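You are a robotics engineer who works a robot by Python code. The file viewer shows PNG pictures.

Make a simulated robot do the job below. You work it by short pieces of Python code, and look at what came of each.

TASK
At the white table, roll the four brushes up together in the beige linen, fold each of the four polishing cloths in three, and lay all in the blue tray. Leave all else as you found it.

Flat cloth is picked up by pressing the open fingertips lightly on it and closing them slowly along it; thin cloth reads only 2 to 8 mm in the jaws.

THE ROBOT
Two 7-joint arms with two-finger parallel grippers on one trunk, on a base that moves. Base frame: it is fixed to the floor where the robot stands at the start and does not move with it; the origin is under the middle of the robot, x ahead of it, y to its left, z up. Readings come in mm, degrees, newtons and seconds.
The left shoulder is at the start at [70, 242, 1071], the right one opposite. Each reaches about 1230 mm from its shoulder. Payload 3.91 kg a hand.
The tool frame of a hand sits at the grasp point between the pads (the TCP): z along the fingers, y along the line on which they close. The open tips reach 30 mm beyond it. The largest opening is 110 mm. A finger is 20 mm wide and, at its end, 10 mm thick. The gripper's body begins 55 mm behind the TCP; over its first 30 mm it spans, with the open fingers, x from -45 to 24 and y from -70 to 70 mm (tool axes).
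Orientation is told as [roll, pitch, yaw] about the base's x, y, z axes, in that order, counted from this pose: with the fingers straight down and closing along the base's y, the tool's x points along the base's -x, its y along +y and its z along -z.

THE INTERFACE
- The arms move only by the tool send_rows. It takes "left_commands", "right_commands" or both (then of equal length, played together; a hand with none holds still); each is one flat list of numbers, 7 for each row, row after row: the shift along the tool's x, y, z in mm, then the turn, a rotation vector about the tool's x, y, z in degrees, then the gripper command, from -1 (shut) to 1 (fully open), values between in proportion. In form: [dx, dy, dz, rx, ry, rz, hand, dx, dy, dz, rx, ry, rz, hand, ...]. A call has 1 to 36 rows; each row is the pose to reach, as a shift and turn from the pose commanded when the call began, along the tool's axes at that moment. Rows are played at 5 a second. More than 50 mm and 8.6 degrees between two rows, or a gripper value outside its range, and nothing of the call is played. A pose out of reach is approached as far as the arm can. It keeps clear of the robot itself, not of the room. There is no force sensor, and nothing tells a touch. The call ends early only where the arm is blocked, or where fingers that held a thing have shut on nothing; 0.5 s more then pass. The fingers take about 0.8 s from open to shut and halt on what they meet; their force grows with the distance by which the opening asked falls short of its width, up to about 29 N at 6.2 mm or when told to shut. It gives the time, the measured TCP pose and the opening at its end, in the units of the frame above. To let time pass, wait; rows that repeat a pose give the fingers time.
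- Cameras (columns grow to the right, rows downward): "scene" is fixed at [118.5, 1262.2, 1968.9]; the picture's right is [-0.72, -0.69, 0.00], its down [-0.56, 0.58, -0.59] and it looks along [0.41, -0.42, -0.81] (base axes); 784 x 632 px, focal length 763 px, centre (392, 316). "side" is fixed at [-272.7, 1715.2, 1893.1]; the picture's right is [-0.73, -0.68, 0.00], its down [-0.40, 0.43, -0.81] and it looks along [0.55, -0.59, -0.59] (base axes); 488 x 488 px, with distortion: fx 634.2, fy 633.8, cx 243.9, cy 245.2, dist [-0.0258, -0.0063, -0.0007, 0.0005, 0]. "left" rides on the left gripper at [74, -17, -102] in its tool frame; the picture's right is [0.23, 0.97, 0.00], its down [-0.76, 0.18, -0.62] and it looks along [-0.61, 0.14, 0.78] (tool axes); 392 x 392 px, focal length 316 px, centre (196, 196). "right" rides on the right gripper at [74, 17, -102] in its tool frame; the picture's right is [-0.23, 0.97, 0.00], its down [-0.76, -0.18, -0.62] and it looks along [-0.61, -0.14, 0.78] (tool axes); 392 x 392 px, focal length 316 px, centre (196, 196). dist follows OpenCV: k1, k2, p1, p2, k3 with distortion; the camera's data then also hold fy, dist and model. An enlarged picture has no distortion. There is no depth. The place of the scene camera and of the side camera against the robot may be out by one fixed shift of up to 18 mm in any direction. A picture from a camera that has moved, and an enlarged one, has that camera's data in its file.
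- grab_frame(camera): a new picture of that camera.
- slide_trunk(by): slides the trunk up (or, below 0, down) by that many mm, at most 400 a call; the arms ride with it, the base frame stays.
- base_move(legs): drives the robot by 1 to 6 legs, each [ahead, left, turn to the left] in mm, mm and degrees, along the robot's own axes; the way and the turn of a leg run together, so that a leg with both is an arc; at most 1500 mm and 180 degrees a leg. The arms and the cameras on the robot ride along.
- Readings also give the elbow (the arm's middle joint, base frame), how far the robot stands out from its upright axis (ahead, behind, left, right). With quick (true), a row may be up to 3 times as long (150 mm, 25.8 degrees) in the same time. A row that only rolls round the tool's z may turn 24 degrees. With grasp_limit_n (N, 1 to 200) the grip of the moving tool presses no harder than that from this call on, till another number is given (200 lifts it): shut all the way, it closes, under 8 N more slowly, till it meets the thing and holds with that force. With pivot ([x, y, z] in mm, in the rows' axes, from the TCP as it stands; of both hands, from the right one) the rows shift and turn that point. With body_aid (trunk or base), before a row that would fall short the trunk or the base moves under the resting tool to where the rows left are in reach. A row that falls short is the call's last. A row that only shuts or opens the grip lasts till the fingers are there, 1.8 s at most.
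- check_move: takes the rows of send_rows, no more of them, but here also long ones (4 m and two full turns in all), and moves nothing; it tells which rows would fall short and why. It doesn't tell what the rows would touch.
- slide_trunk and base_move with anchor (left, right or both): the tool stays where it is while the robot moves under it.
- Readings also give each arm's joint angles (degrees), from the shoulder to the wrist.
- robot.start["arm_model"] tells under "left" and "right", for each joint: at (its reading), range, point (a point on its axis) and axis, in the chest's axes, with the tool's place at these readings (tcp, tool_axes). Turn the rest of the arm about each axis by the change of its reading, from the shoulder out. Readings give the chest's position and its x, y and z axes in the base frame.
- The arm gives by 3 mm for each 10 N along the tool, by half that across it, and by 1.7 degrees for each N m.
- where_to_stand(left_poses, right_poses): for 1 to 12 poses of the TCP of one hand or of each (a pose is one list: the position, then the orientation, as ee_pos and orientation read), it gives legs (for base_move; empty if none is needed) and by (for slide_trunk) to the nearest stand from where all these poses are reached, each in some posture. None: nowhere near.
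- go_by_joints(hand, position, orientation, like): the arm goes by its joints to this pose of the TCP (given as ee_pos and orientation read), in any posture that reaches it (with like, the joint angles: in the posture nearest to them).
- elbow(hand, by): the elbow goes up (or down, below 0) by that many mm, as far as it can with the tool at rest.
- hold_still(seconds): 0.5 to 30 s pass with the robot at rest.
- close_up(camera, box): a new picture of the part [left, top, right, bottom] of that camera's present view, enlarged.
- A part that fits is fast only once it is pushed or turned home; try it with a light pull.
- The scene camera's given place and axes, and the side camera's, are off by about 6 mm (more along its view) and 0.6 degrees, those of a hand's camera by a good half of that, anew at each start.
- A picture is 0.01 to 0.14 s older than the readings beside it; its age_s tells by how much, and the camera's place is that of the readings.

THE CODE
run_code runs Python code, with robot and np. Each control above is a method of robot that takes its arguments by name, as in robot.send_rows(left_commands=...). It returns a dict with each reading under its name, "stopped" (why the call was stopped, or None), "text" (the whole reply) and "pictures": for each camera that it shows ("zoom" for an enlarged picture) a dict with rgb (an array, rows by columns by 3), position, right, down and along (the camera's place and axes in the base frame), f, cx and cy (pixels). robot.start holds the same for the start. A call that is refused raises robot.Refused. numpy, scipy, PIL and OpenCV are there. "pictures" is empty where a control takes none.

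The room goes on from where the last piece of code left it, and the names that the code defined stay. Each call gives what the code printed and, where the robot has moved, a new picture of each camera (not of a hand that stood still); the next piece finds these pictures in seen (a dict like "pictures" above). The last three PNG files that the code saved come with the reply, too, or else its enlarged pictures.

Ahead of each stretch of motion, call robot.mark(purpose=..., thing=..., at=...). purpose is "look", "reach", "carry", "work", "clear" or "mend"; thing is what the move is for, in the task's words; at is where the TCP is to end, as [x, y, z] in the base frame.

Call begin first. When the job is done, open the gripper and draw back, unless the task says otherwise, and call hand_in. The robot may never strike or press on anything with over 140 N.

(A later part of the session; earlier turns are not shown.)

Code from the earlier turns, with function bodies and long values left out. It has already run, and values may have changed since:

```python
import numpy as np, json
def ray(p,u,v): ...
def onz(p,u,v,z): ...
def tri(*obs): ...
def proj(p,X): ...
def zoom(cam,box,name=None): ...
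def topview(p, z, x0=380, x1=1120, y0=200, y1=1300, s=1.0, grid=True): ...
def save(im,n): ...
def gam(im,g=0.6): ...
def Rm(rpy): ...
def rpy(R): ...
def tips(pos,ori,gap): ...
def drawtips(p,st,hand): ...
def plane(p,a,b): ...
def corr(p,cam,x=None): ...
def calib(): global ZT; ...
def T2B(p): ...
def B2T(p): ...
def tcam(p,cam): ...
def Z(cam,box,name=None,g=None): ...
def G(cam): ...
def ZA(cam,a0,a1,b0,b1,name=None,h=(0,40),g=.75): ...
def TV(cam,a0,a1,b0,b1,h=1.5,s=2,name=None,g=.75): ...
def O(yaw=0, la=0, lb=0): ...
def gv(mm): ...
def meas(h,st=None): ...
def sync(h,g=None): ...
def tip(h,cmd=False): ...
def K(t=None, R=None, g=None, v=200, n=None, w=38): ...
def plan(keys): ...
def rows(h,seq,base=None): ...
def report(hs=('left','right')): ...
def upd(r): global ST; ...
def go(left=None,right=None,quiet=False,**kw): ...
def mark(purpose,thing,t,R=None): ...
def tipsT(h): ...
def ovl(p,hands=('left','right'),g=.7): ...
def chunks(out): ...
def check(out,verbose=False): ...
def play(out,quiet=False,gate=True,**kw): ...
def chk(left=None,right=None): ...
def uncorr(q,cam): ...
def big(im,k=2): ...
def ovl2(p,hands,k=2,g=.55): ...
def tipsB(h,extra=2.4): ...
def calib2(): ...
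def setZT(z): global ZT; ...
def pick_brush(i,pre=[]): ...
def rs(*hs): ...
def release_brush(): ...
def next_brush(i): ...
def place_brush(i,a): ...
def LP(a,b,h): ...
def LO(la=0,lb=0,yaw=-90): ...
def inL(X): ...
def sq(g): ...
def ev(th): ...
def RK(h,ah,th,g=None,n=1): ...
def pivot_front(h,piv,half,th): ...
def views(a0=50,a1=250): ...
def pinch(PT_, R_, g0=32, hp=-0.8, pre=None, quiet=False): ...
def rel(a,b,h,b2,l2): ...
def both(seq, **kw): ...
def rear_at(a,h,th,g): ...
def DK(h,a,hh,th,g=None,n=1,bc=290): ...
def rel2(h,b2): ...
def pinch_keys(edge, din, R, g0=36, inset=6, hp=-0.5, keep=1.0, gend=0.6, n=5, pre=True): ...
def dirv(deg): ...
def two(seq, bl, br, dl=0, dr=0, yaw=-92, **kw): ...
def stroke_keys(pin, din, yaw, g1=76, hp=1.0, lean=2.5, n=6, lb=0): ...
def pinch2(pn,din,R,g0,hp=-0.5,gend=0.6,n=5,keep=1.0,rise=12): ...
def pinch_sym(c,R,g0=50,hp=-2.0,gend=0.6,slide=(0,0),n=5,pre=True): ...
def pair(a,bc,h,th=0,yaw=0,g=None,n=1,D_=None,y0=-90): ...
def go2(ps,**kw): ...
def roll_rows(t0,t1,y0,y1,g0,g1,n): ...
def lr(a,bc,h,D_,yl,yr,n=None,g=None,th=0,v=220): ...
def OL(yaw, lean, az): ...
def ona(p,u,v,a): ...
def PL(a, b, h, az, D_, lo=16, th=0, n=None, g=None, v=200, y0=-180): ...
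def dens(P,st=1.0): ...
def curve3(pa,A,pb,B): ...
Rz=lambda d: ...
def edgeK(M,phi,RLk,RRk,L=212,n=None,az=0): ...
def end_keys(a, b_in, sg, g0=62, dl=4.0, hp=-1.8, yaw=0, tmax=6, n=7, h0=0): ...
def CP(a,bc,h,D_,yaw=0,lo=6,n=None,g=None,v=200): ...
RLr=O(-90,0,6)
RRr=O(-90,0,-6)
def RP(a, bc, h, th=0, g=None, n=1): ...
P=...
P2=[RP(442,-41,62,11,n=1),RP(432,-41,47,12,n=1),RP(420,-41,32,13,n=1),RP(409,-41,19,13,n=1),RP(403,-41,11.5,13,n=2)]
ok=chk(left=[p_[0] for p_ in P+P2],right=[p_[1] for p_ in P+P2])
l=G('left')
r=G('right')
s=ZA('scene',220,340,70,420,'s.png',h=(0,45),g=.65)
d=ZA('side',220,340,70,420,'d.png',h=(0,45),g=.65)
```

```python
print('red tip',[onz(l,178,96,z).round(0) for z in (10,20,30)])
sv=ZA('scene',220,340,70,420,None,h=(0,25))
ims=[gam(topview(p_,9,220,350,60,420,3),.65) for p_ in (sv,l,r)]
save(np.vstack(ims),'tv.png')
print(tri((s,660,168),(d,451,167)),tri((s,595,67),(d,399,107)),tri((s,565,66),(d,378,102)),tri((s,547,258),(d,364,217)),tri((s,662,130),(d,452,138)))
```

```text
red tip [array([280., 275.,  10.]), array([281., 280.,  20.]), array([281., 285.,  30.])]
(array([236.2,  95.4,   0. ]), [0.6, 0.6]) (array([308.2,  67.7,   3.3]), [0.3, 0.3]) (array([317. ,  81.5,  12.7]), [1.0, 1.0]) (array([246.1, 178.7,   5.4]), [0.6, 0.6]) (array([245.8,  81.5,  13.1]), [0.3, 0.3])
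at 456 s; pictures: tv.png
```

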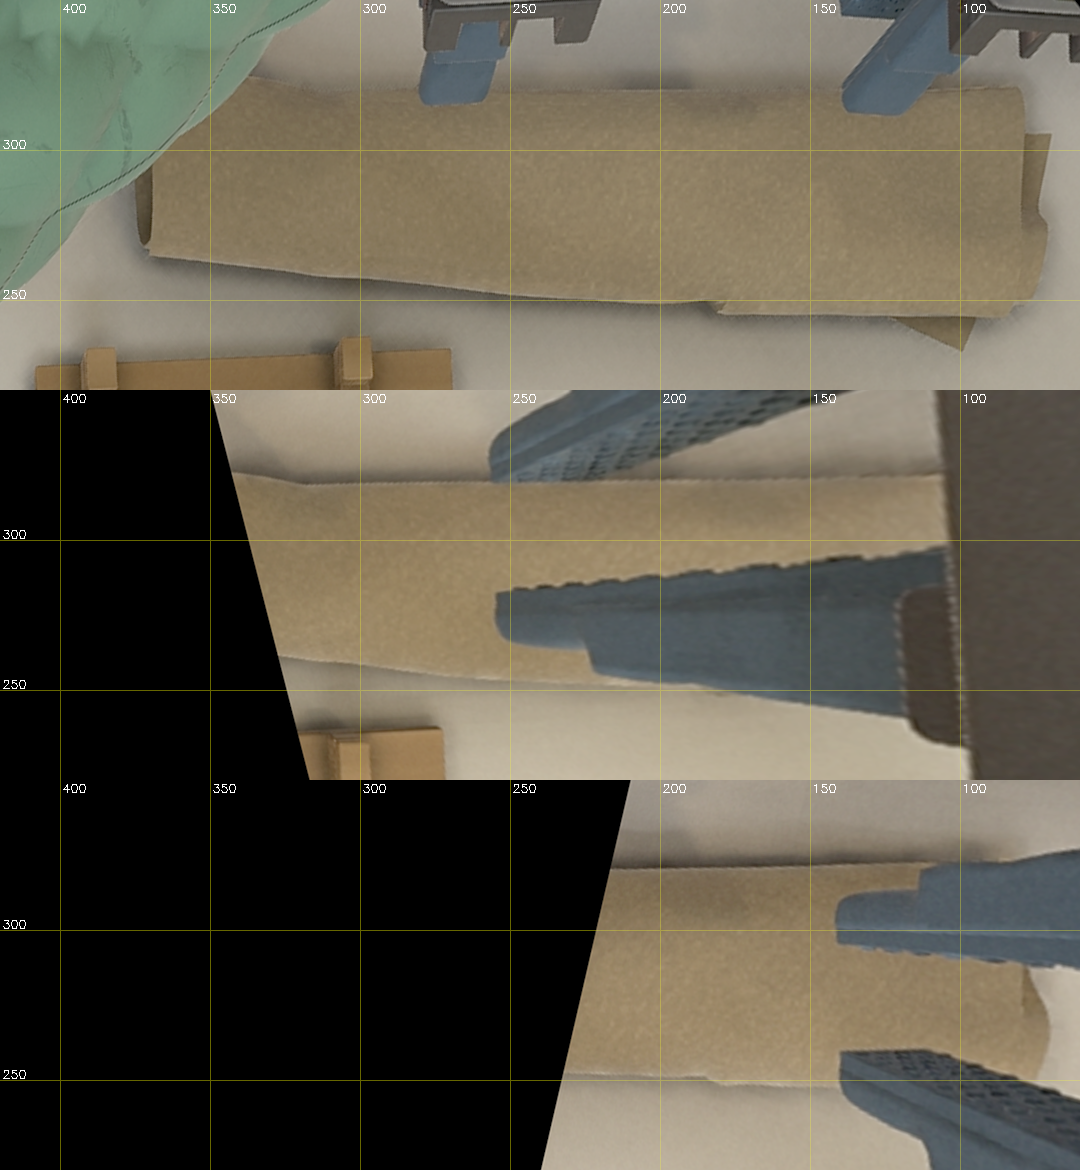

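```python
mark('mend','the linen roll with the four brushes',[289,296,1],O(-90))
L=[K([292,294,60],O(-90,2,6),g=60,n=2),K([290,296,28],RLr,g=75,n=2),K([290,296,6],RLr,n=2),K([290,296,1.0],RLr,n=1),K(n=1)]
Rr=[K([288,164,60],O(-90,2,-6),g=70,n=2),K([284.5,167,28],RRr,g=86,n=2),K([284.5,167,6],RRr,n=2),K([284.5,167,0.8],RRr,n=1),K(n=1)]
go(left=L,right=Rr,grasp_limit_n=200)
l=G('left');r=G('right')
save(np.hstack([big(gam(l['rgb'],.65),2),big(gam(r['rgb'],.65),2)]),'h.png')
```

```text
t 457.5
left tip [289.7 296.4   1. ] err [-0.1  0.4 -0. ] 0.4 gap 75.3 J [75, 54, -93, 98, 83, -72, -45] elb [-83. 638. 354.]
right tip [283.7 167.    1.1] err [-0.7  0.   0.3] 0.2 gap 86.0 J [82, 10, -104, 83, -95, 68, -15] elb [ 117. -315.  366.]
at 458 s; pictures: scene, right, left, side, h.png
```

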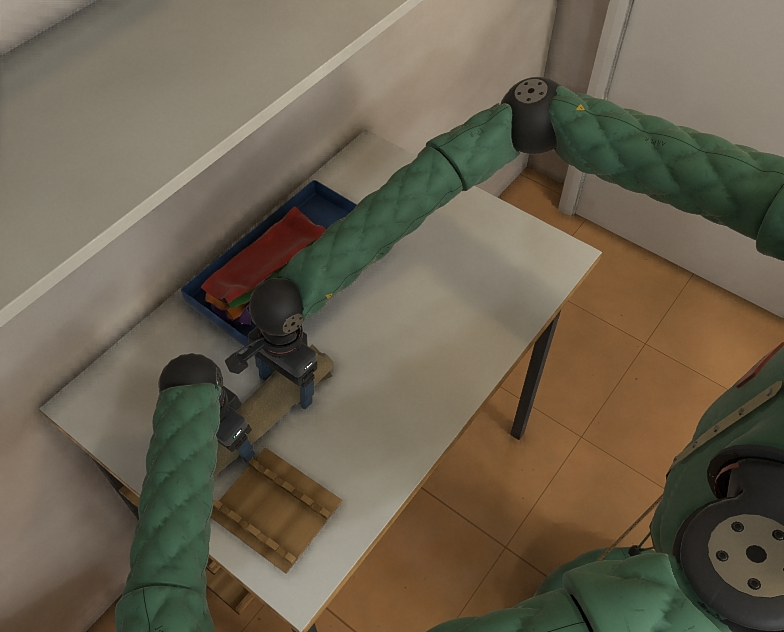

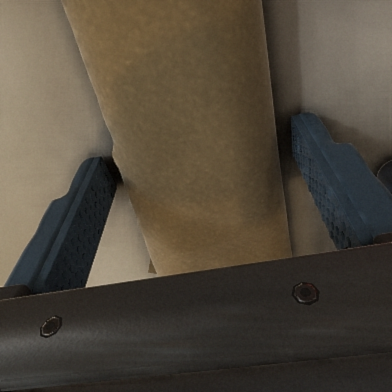

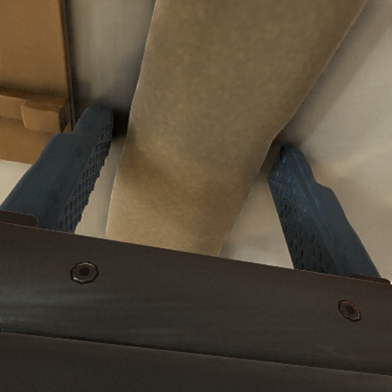

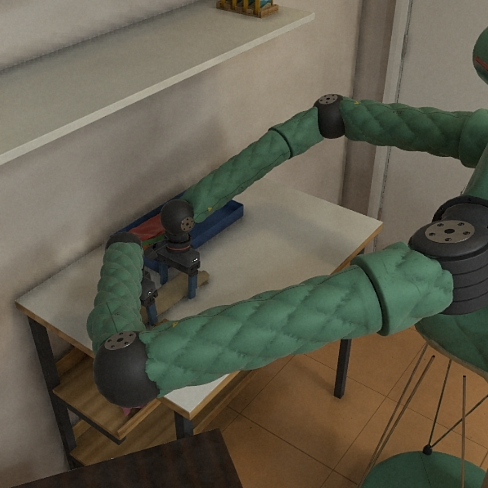

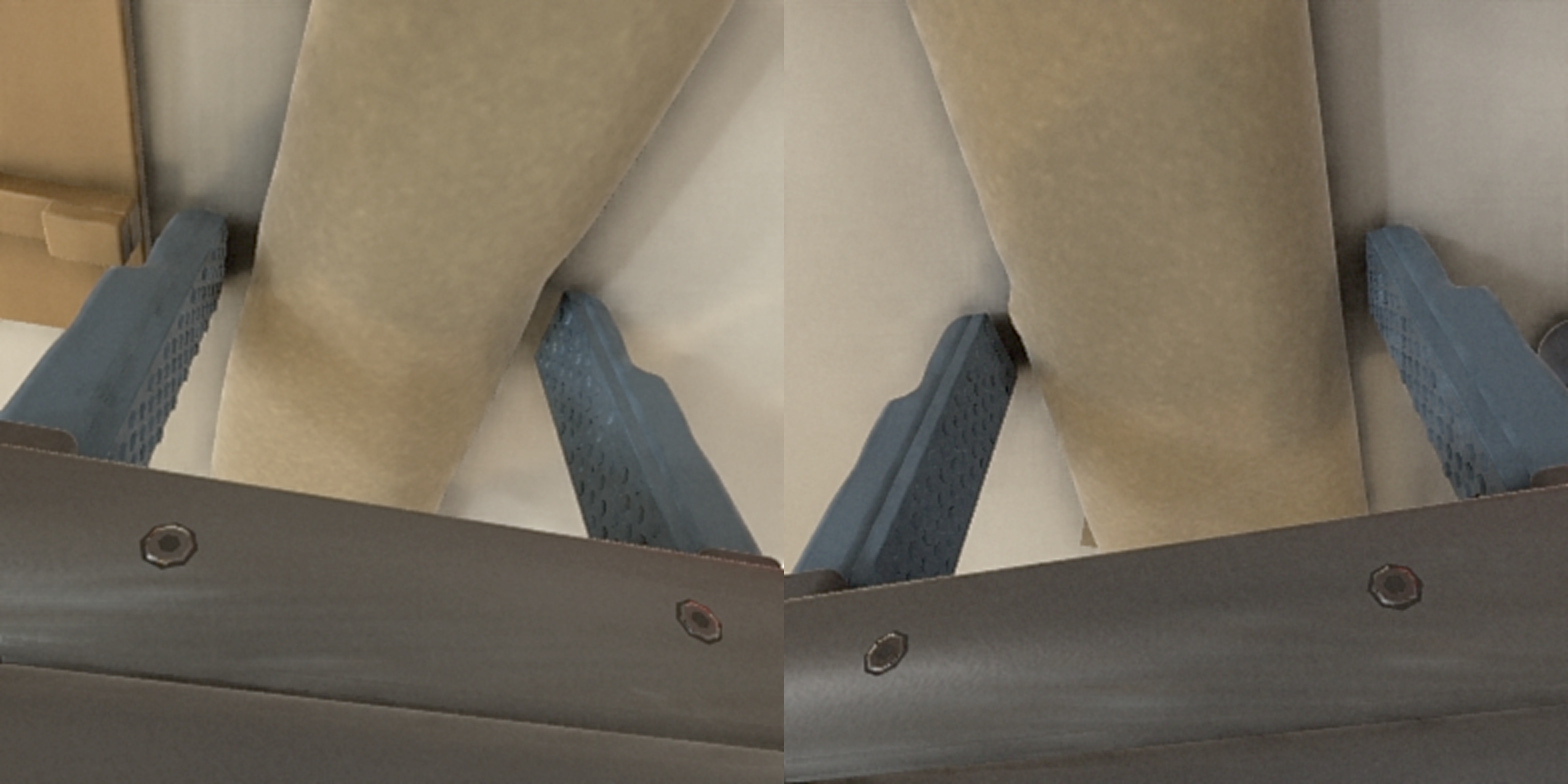

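```python
go(left=[K(g=0,n=1),K(n=3)],right=[K(g=0,n=1),K(n=3)],grasp_limit_n=7.5)
l=G('left');r=G('right')
save(np.hstack([big(gam(l['rgb'],.65),2),big(gam(r['rgb'],.65),2)]),'h.png')
s=ZA('scene',220,340,60,400,'s.png',h=(0,55),g=.65)
d=ZA('side',220,340,60,400,'d.png',h=(0,55),g=.65)
```

```text
t 462.5
left tip [289.6 296.2   1.3] err [-0.3  0.3  0.3] 0.4 gap 28.3 J [75, 54, -93, 98, 83, -72, -46] elb [-84. 638. 354.]
right tip [284.3 167.    1. ] err [-0.1 -0.   0.2] 0.2 gap 29.7 J [82, 10, -104, 83, -95, 68, -15] elb [ 118. -314.  366.]
at 463 s; pictures: scene, right, left, side, h.png, s.png, d.png
```

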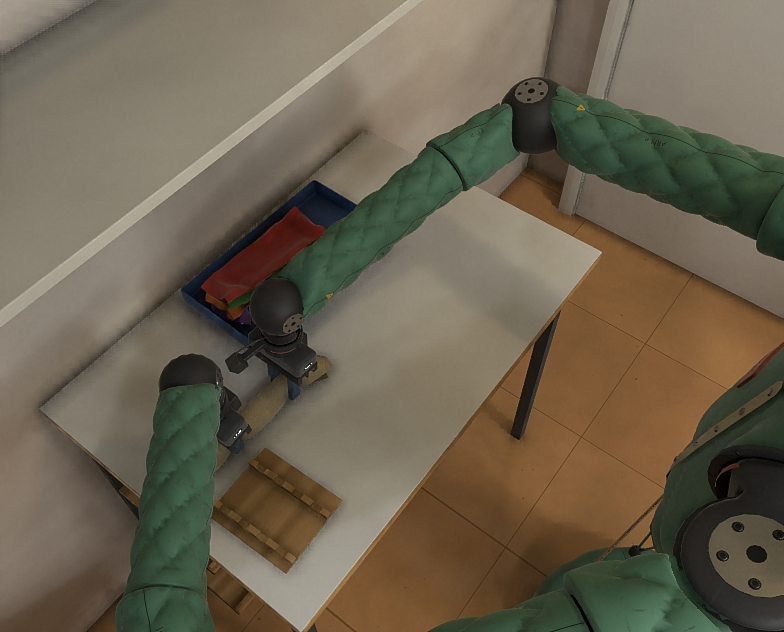

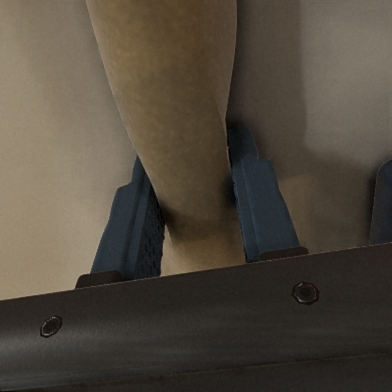

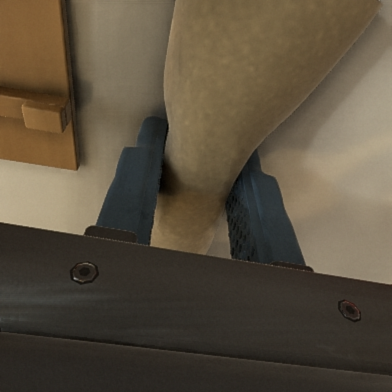

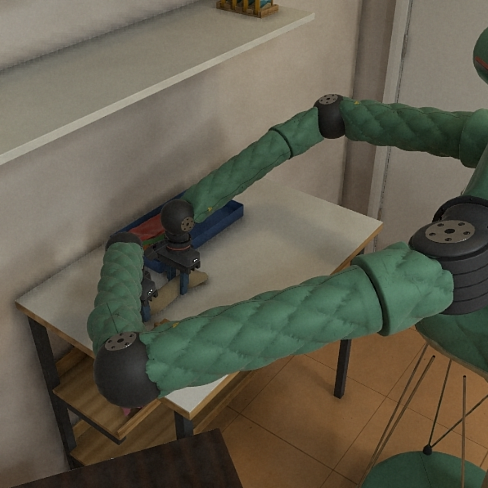

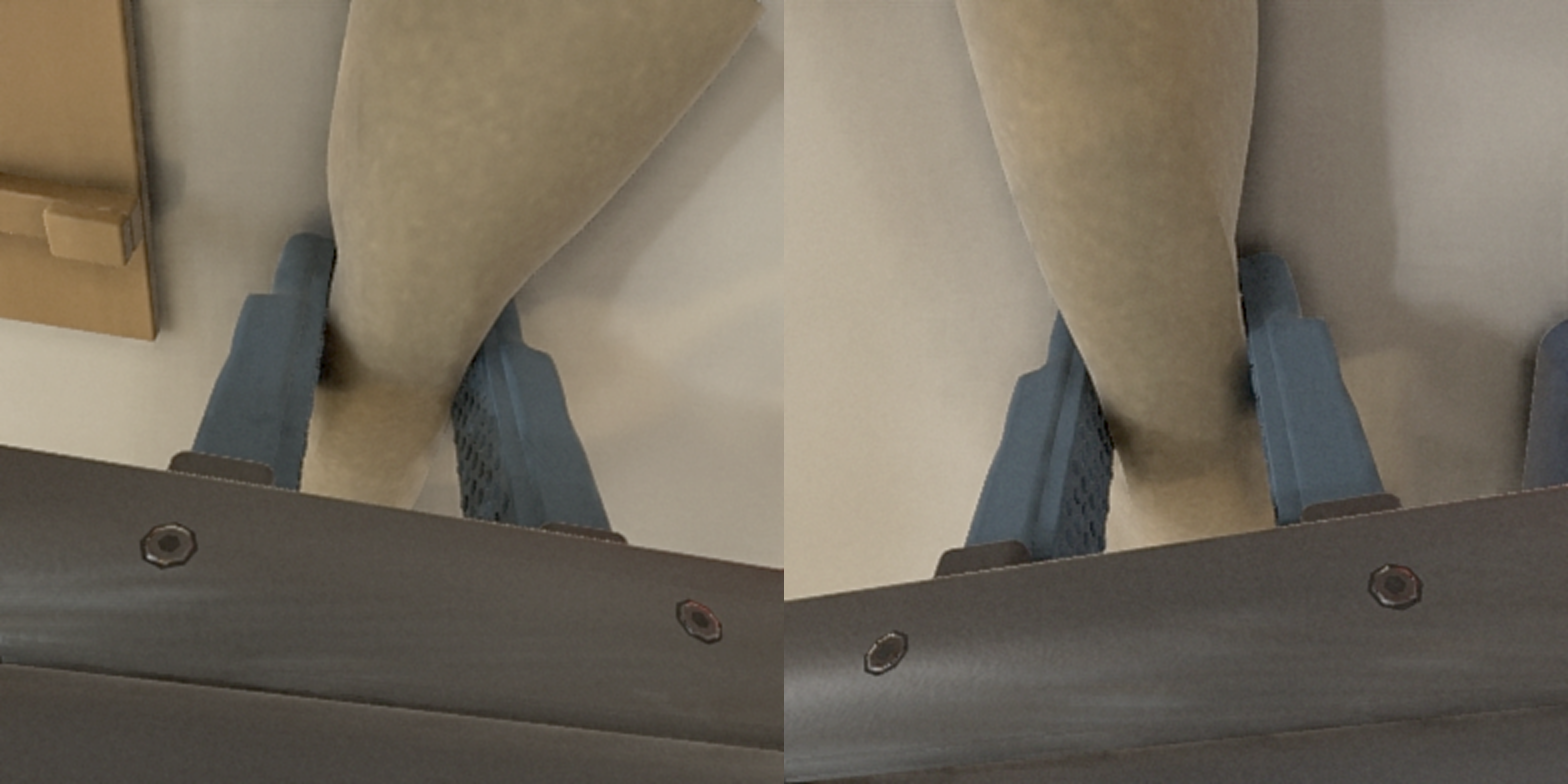

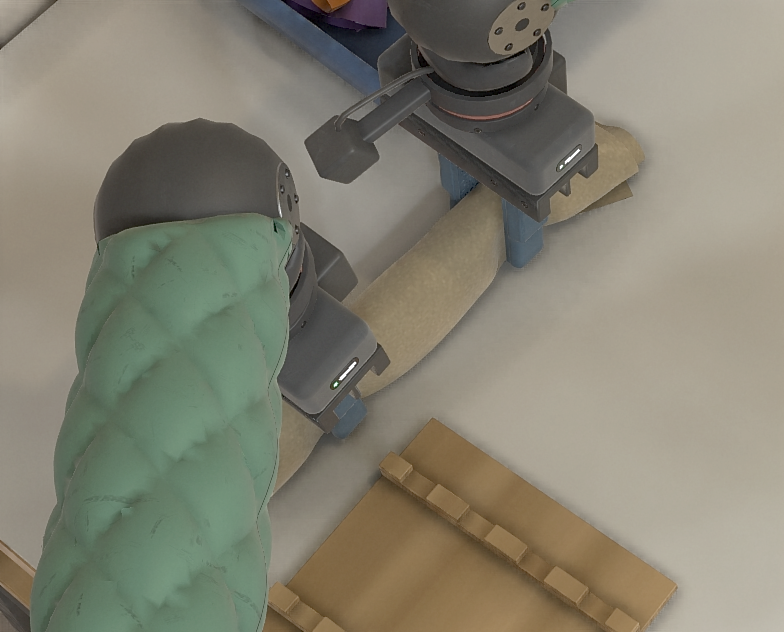

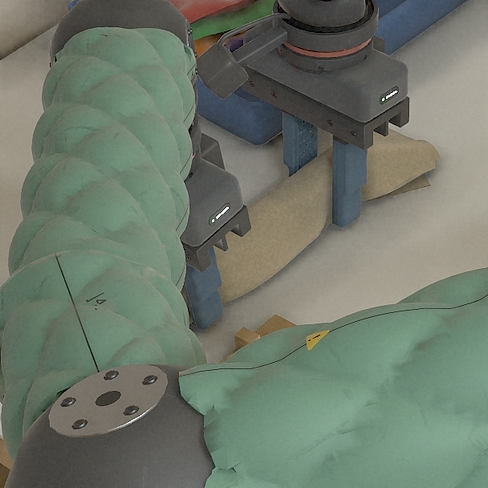

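```python
mark('mend','the linen roll with the four brushes',[295,347,3],O(-90))
L=[K([290,296,3],RLr,g=55,n=1),K([291,299,5],RLr,g=78,n=1),K([293,318,5],O(-90,0,4),g=82,n=2),K([295,347,4],O(-90,0,0),n=3)]
Rr=[K([284.5,167,3],RRr,g=56,n=1),K([284.5,165,6],RRr,g=82,n=1),K([284.5,143,7],O(-90,0,-4),g=90,n=2),K([284,103,5],O(-90,0,0),n=3)]
go(left=L,right=Rr,grasp_limit_n=200)
l=G('left');r=G('right')
save(np.hstack([big(gam(l['rgb'],.65),2),big(gam(r['rgb'],.65),2)]),'h.png')
s=ZA('scene',220,340,60,400,'s.png',h=(0,45),g=.65)
ims=[gam(topview(p_,9,220,350,40,420,3),.65) for p_ in (s,l,r)]
save(np.vstack(ims),'tv.png')
```

```text
t 464.4
left tip [294.9 347.5   4.2] err [-0.2  0.6  0.2] 0.2 gap 82.0 J [76, 56, -95, 98, 80, -75, -47] elb [-93. 648. 366.]
right tip [284.1 102.8   5. ] err [ 0.2 -0.2 -0. ] 0.3 gap 89.6 J [84, 13, -106, 87, -95, 72, -15] elb [ 115. -351.  384.]
at 464 s; pictures: scene, right, left, side, h.png, s.png, tv.png
```

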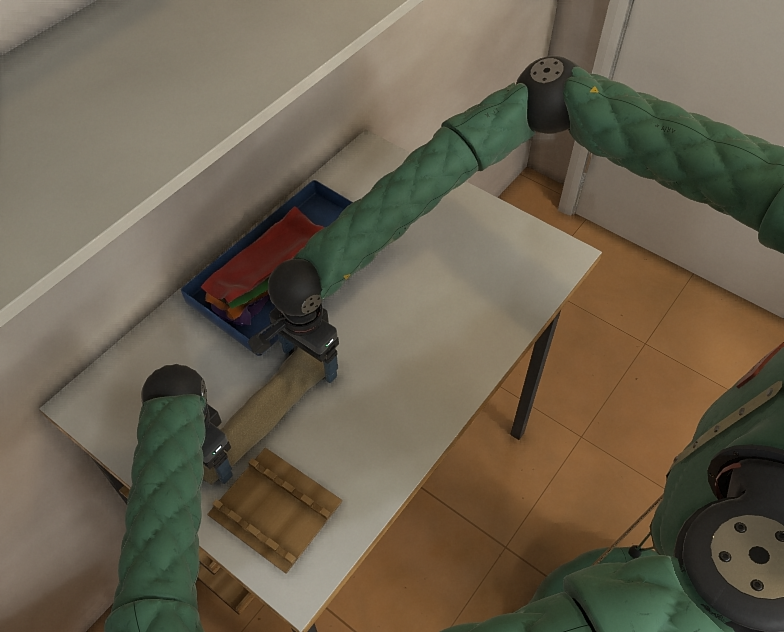

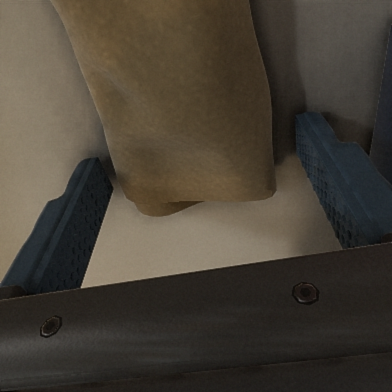

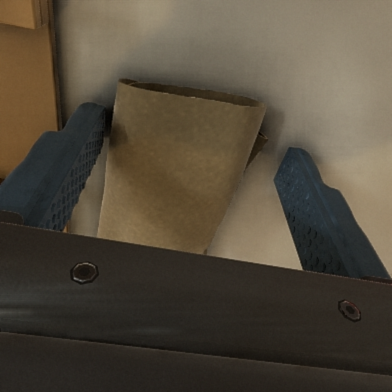

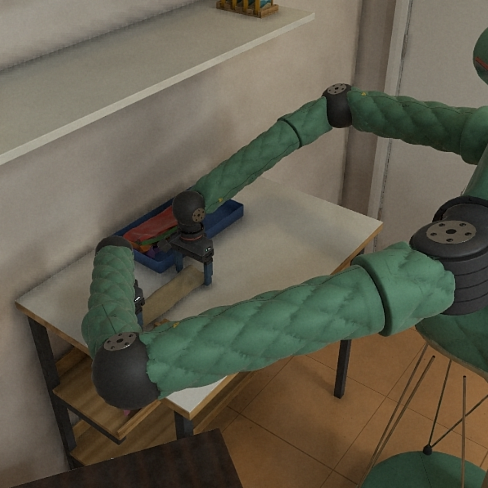

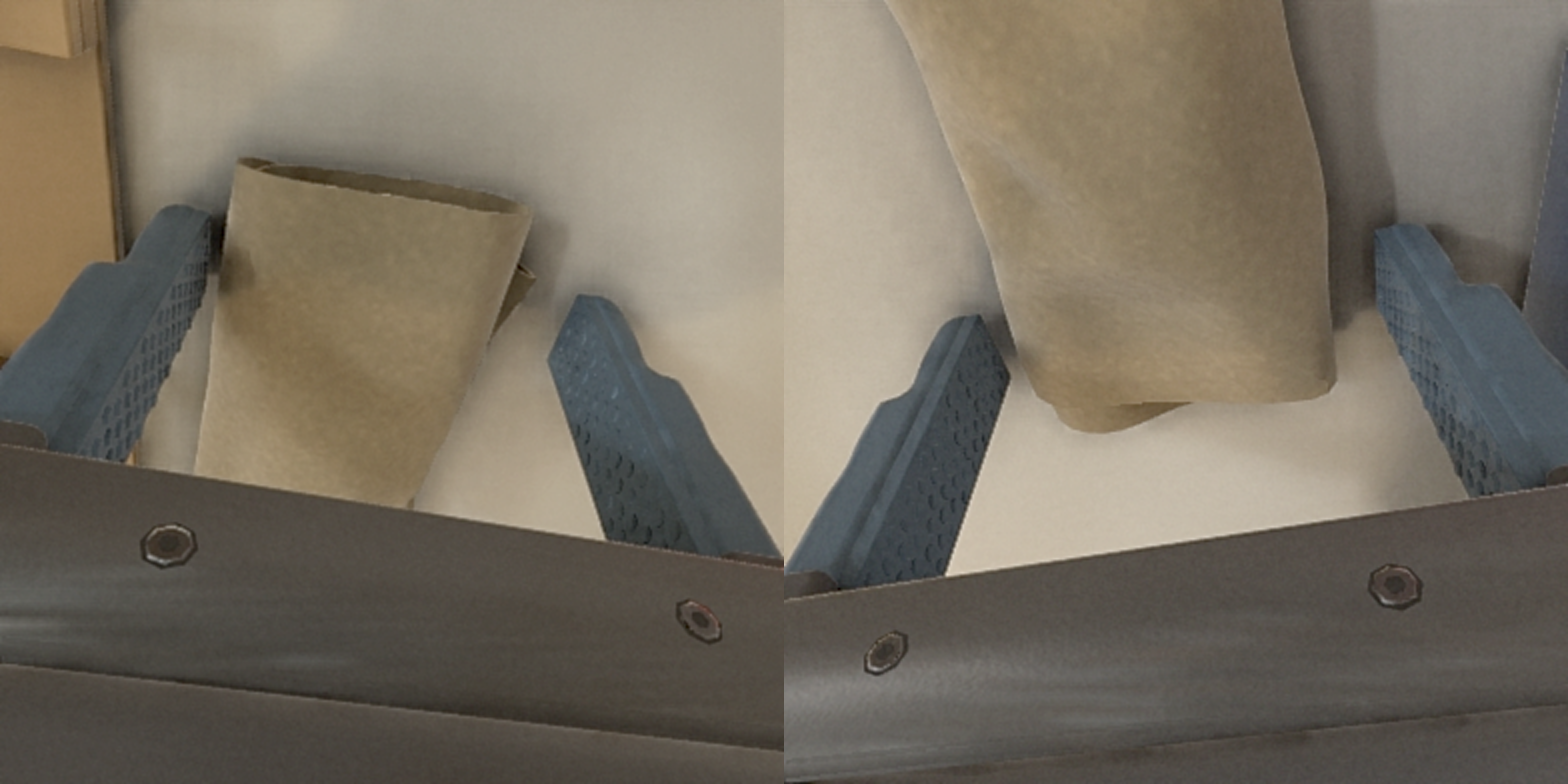

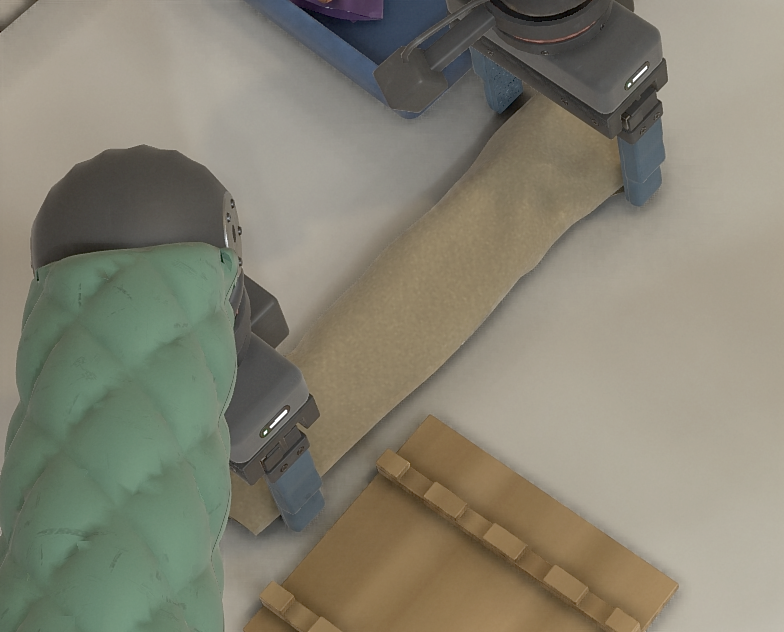

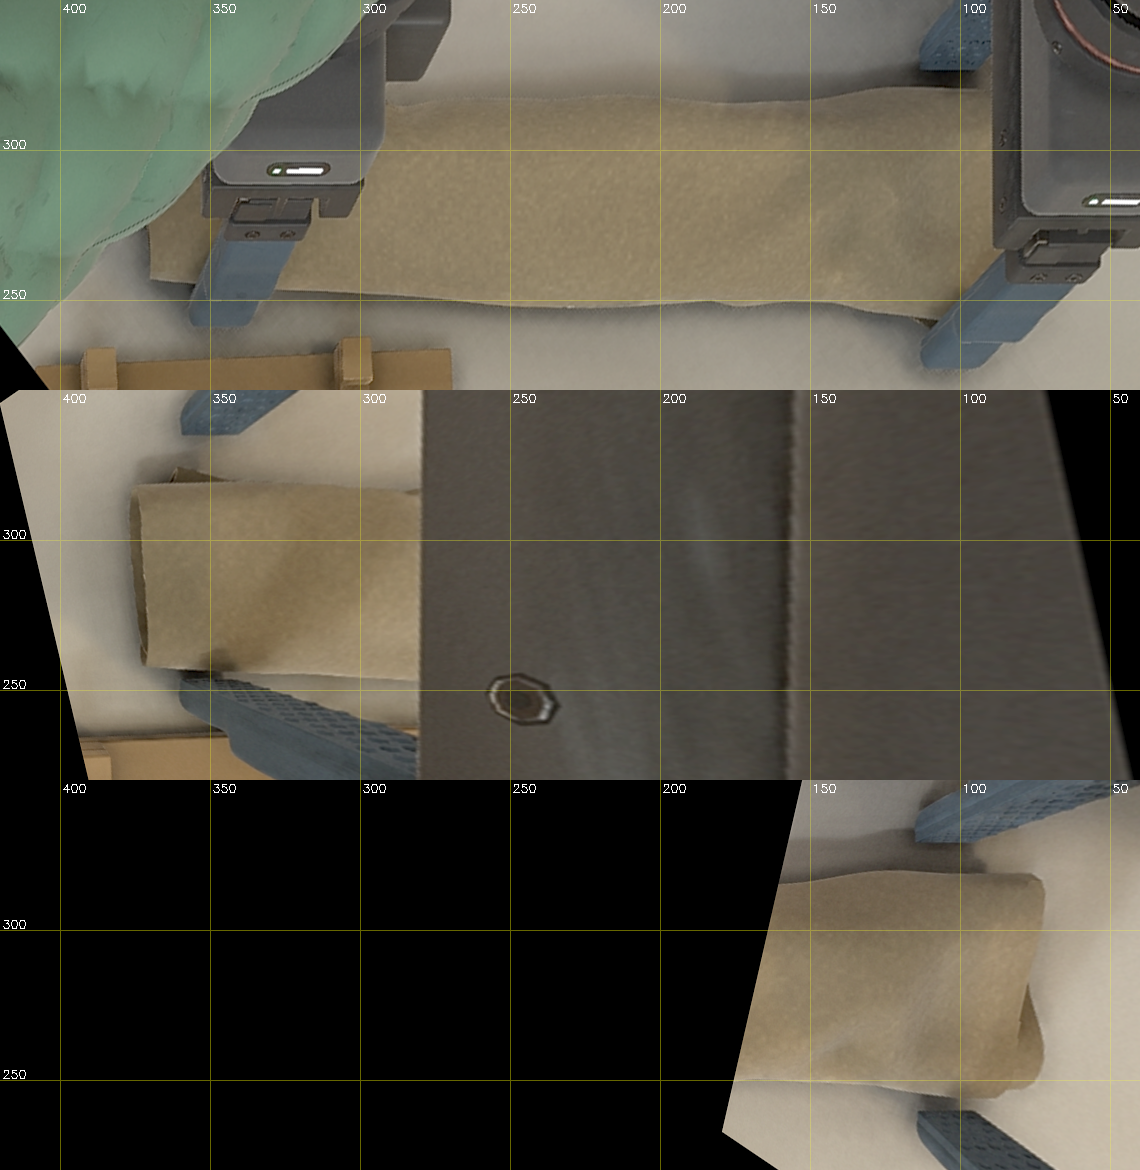

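```python
R90=O(-90)
go(left=[K([291,347,2.2],R90,g=74,n=1),K([289,347,2.0],R90,g=0,n=1),K(n=9)],right=[K([283,103,2.2],R90,g=82,n=1),K([284,103,2.0],R90,g=0,n=1),K(n=9)],grasp_limit_n=7.5)
l=G('left');r=G('right')
save(np.hstack([big(gam(l['rgb'],.65),2),big(gam(r['rgb'],.65),2)]),'h.png')
s=ZA('scene',220,340,60,400,'s.png',h=(0,55),g=.65)
d=ZA('side',220,340,60,400,'d.png',h=(0,55),g=.65)
```

```text
t 467.1
left tip [288.5 346.8   1.8] err [-0.4 -0.1 -0.2] 0.2 gap 43.1 J [76, 56, -94, 98, 79, -75, -46] elb [-95. 651. 364.]
right tip [284.  103.1   2.2] err [0.  0.1 0.2] 0.3 gap 51.0 J [84, 13, -106, 87, -95, 72, -15] elb [ 115. -350.  382.]
at 467 s; pictures: scene, right, left, side, h.png, s.png, d.png
```

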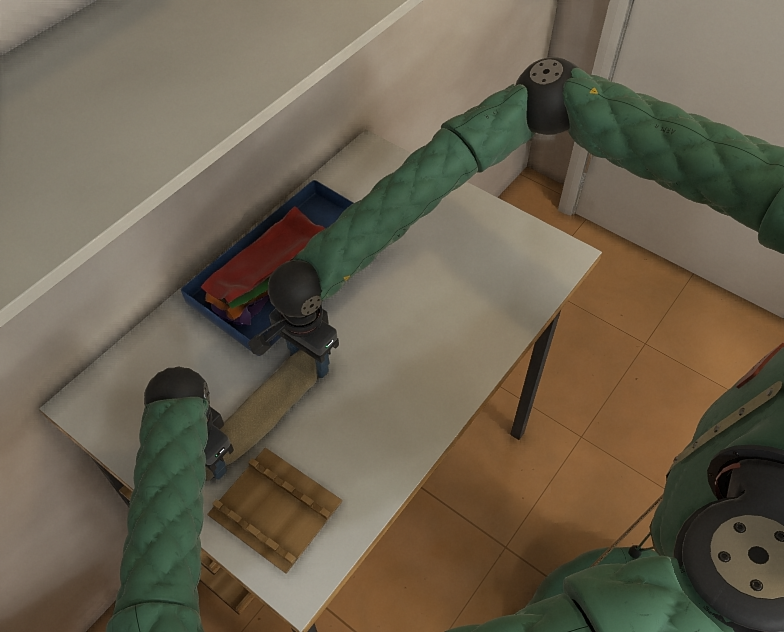

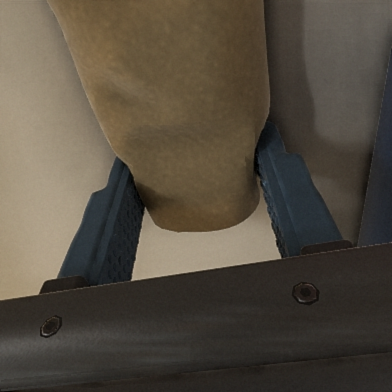

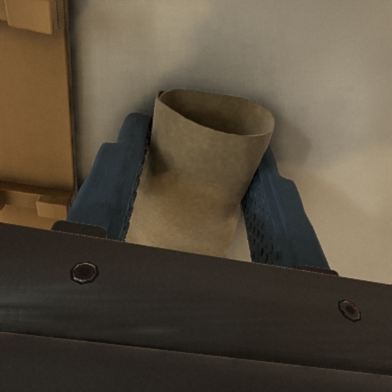

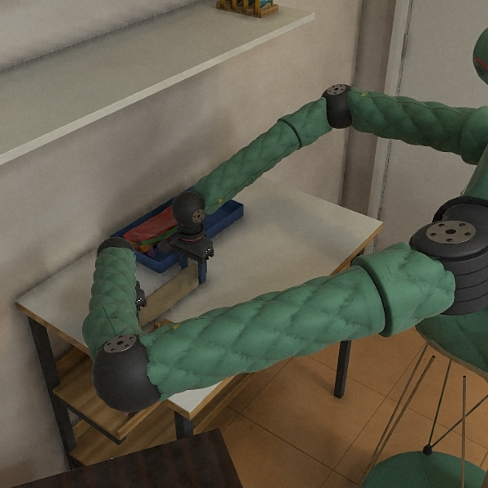

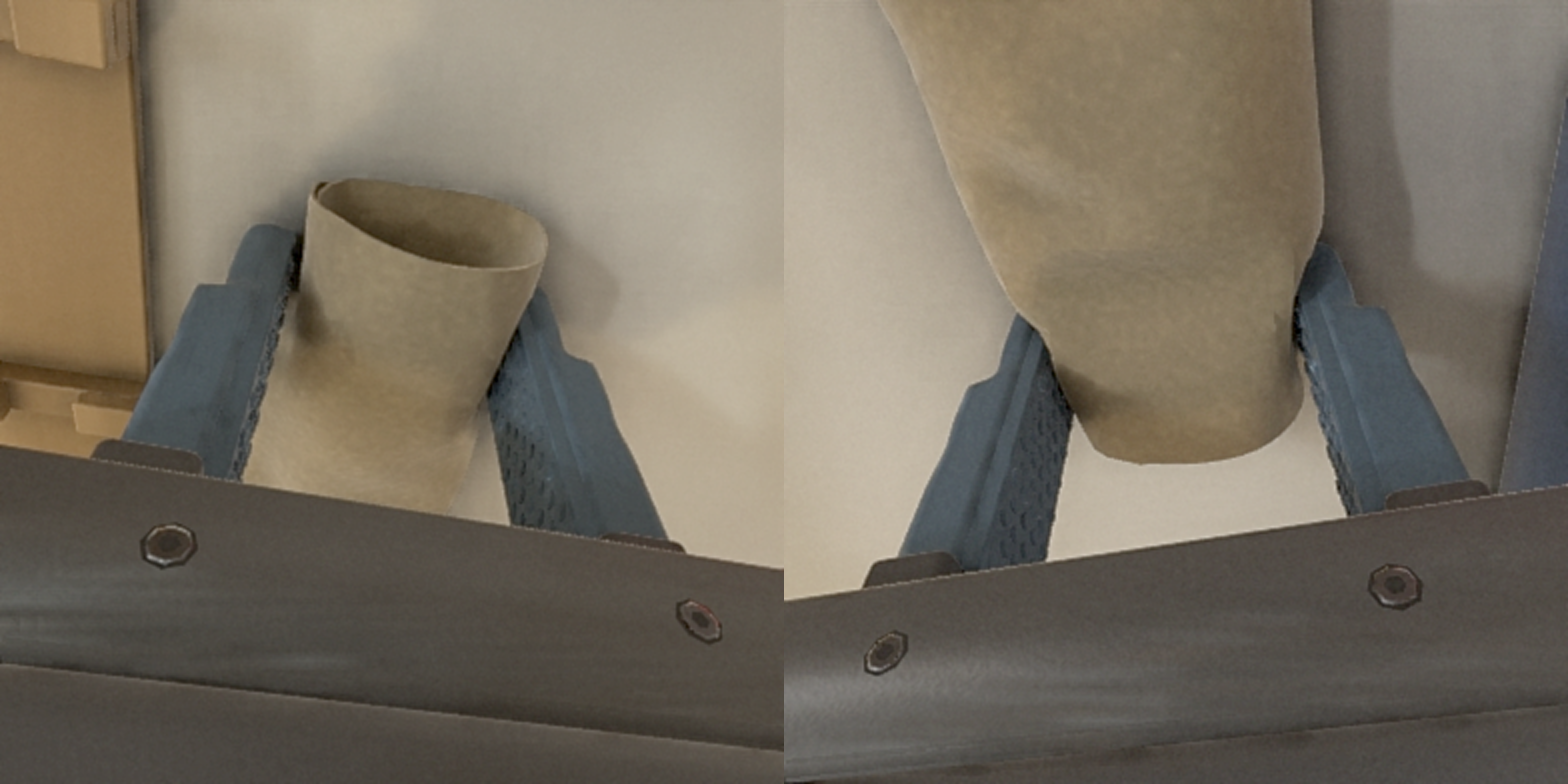

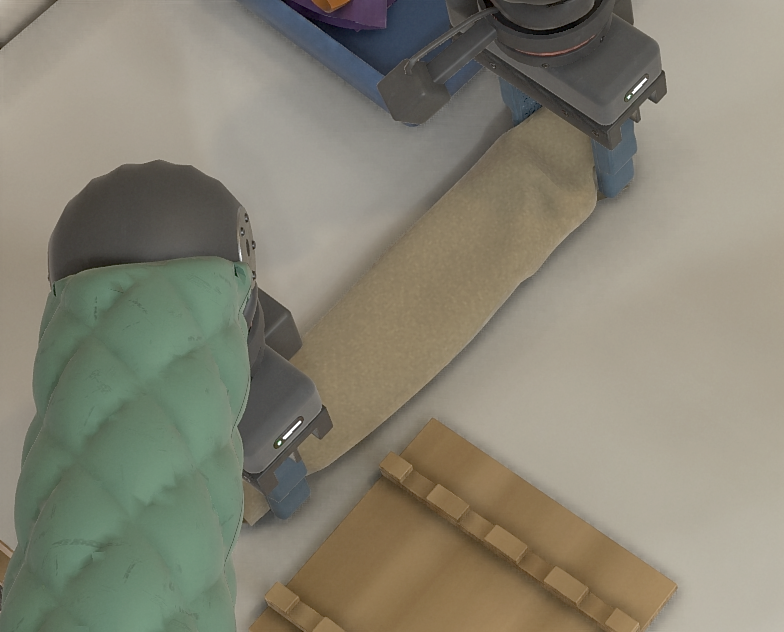

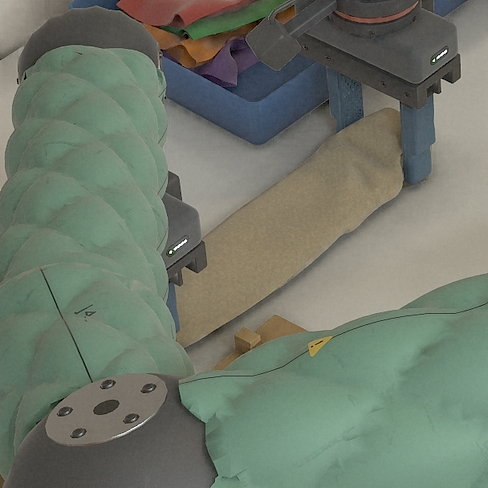

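```python
go(left=[K(g=0,n=1),K(n=2)],right=[K(g=0,n=1),K(n=2)],grasp_limit_n=20)
l=G('left');r=G('right')
save(np.hstack([big(gam(l['rgb'],.65),2),big(gam(r['rgb'],.65),2)]),'h.png')
s=ZA('scene',220,340,60,400,'s.png',h=(0,55),g=.65)
d=ZA('side',220,340,60,400,'d.png',h=(0,55),g=.65)
```

```text
t 468.3
left tip [288.6 347.5   1.8] err [-0.4  0.6 -0.2] 0.2 gap 7.8 J [76, 56, -94, 98, 79, -75, -46] elb [-95. 651. 364.]
right tip [283.7 103.3   2.7] err [-0.2  0.3  0.7] 0.3 gap 13.7 J [84, 13, -106, 87, -95, 72, -15] elb [ 115. -350.  382.]
at 469 s; pictures: scene, right, left, side, h.png, s.png, d.png
```

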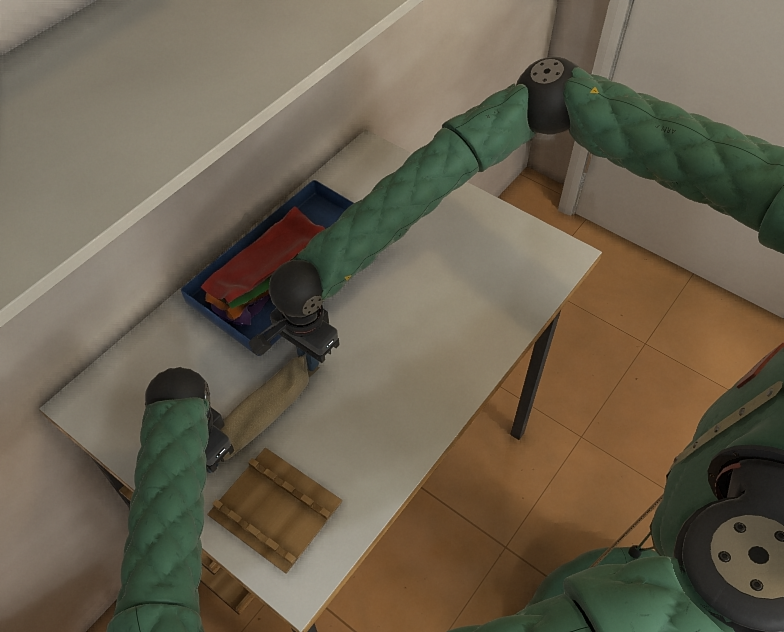

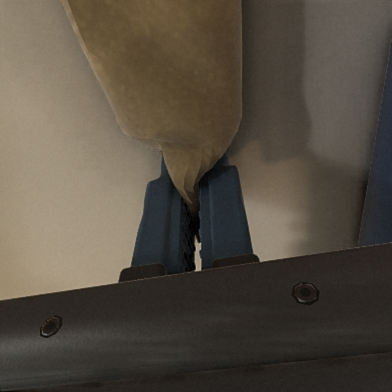

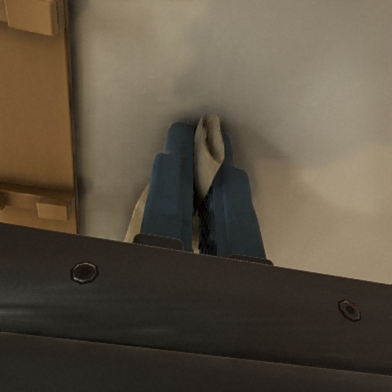

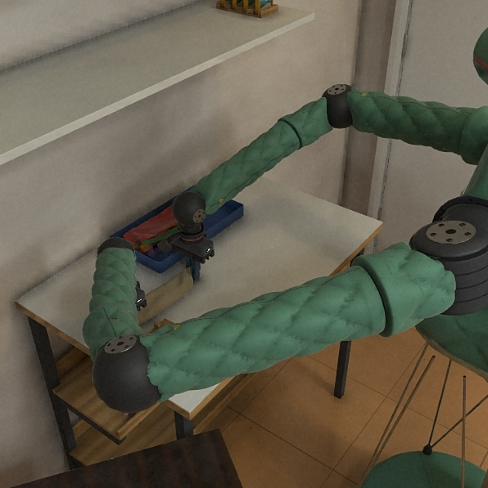

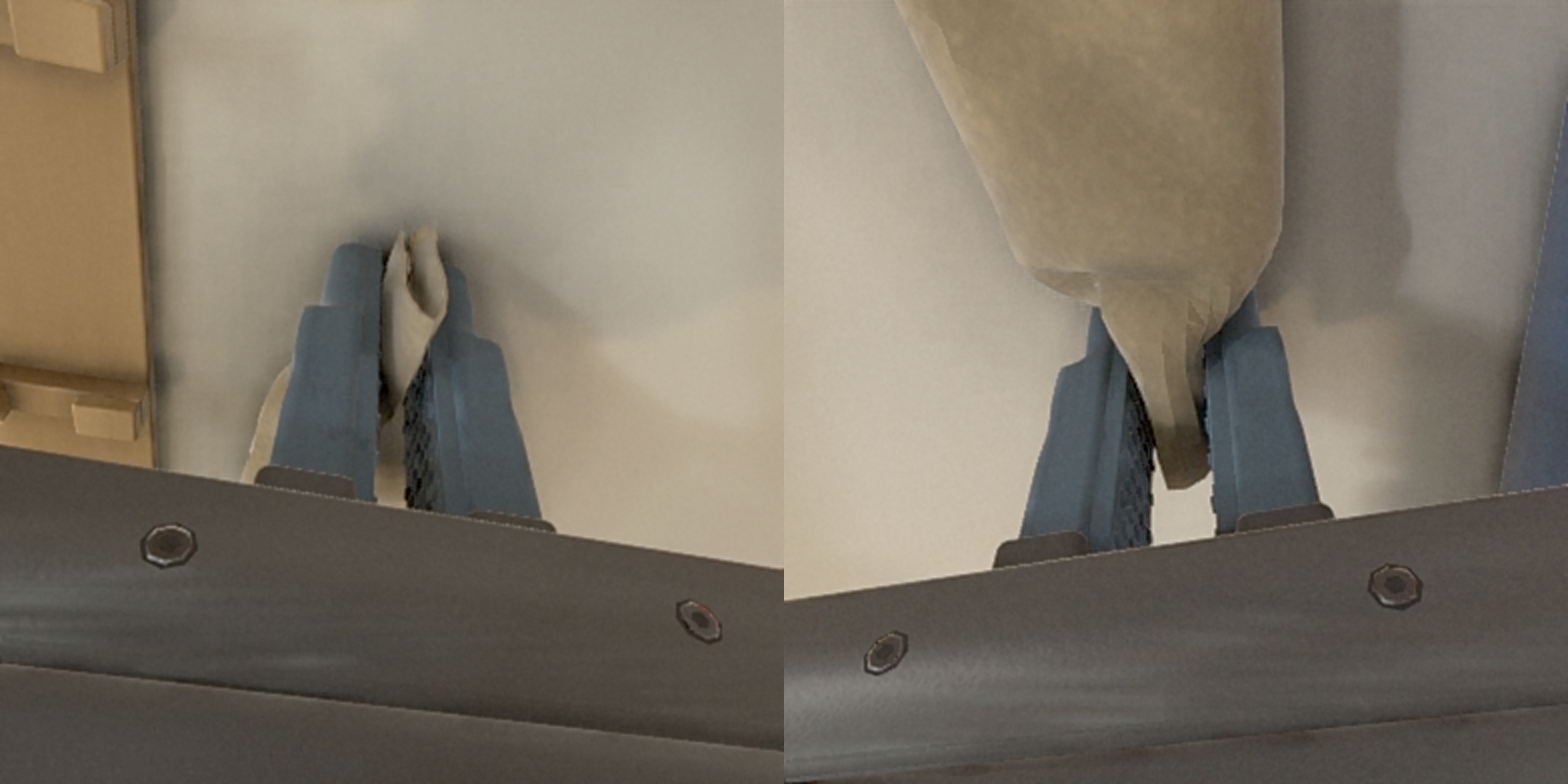

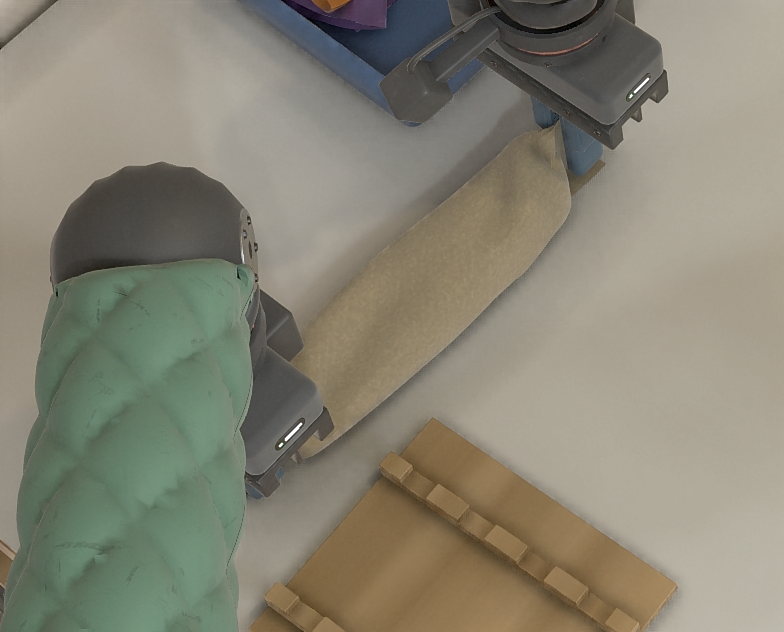

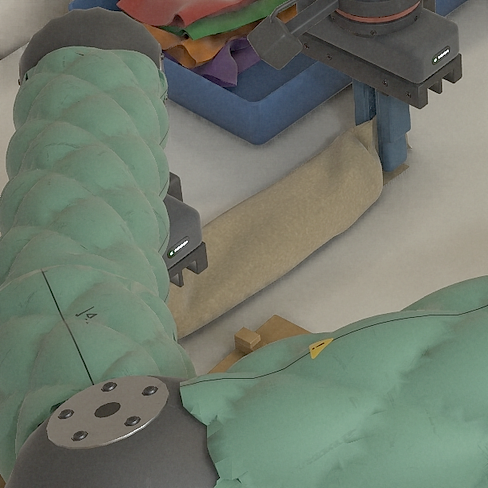

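```python
def EP(a,bc,h,th=0,g=None,n=1,D_=244):
    return K([a+3,bc+D_/2,h],O(-90,th,0),g=g,n=n),K([a-3,bc-D_/2,h],O(-90,th,0),g=g,n=n)
mark('carry','the linen roll with the four brushes',[403,81,10],O(-90))
go2([EP(286.5,225,8,n=1),EP(287,223,24,n=2),EP(290,205,52,2,n=3),EP(295,170,76,4,n=3)])
l=G('left');r=G('right')
save(np.hstack([big(gam(l['rgb'],.65),2),big(gam(r['rgb'],.65),2)]),'h.png')
s=ZA('scene',240,350,10,340,'s.png',h=(0,115),g=.65)
d=ZA('side',240,350,10,340,'d.png',h=(0,115),g=.65)
```

```text
t 471.5
left tip [298.2 291.9  76.1] err [0.2 0.  0.1] 0.3 gap 5.3 J [81, 52, -92, 98, 85, -84, -43] elb [-61. 626. 386.]
right tip [291.5  48.1  76. ] err [-0.6  0.2 -0. ] 0.3 gap 5.3 J [88, 19, -103, 90, -88, 78, -19] elb [ 107. -403.  424.]
at 472 s; pictures: scene, right, left, side, h.png, s.png, d.png
```

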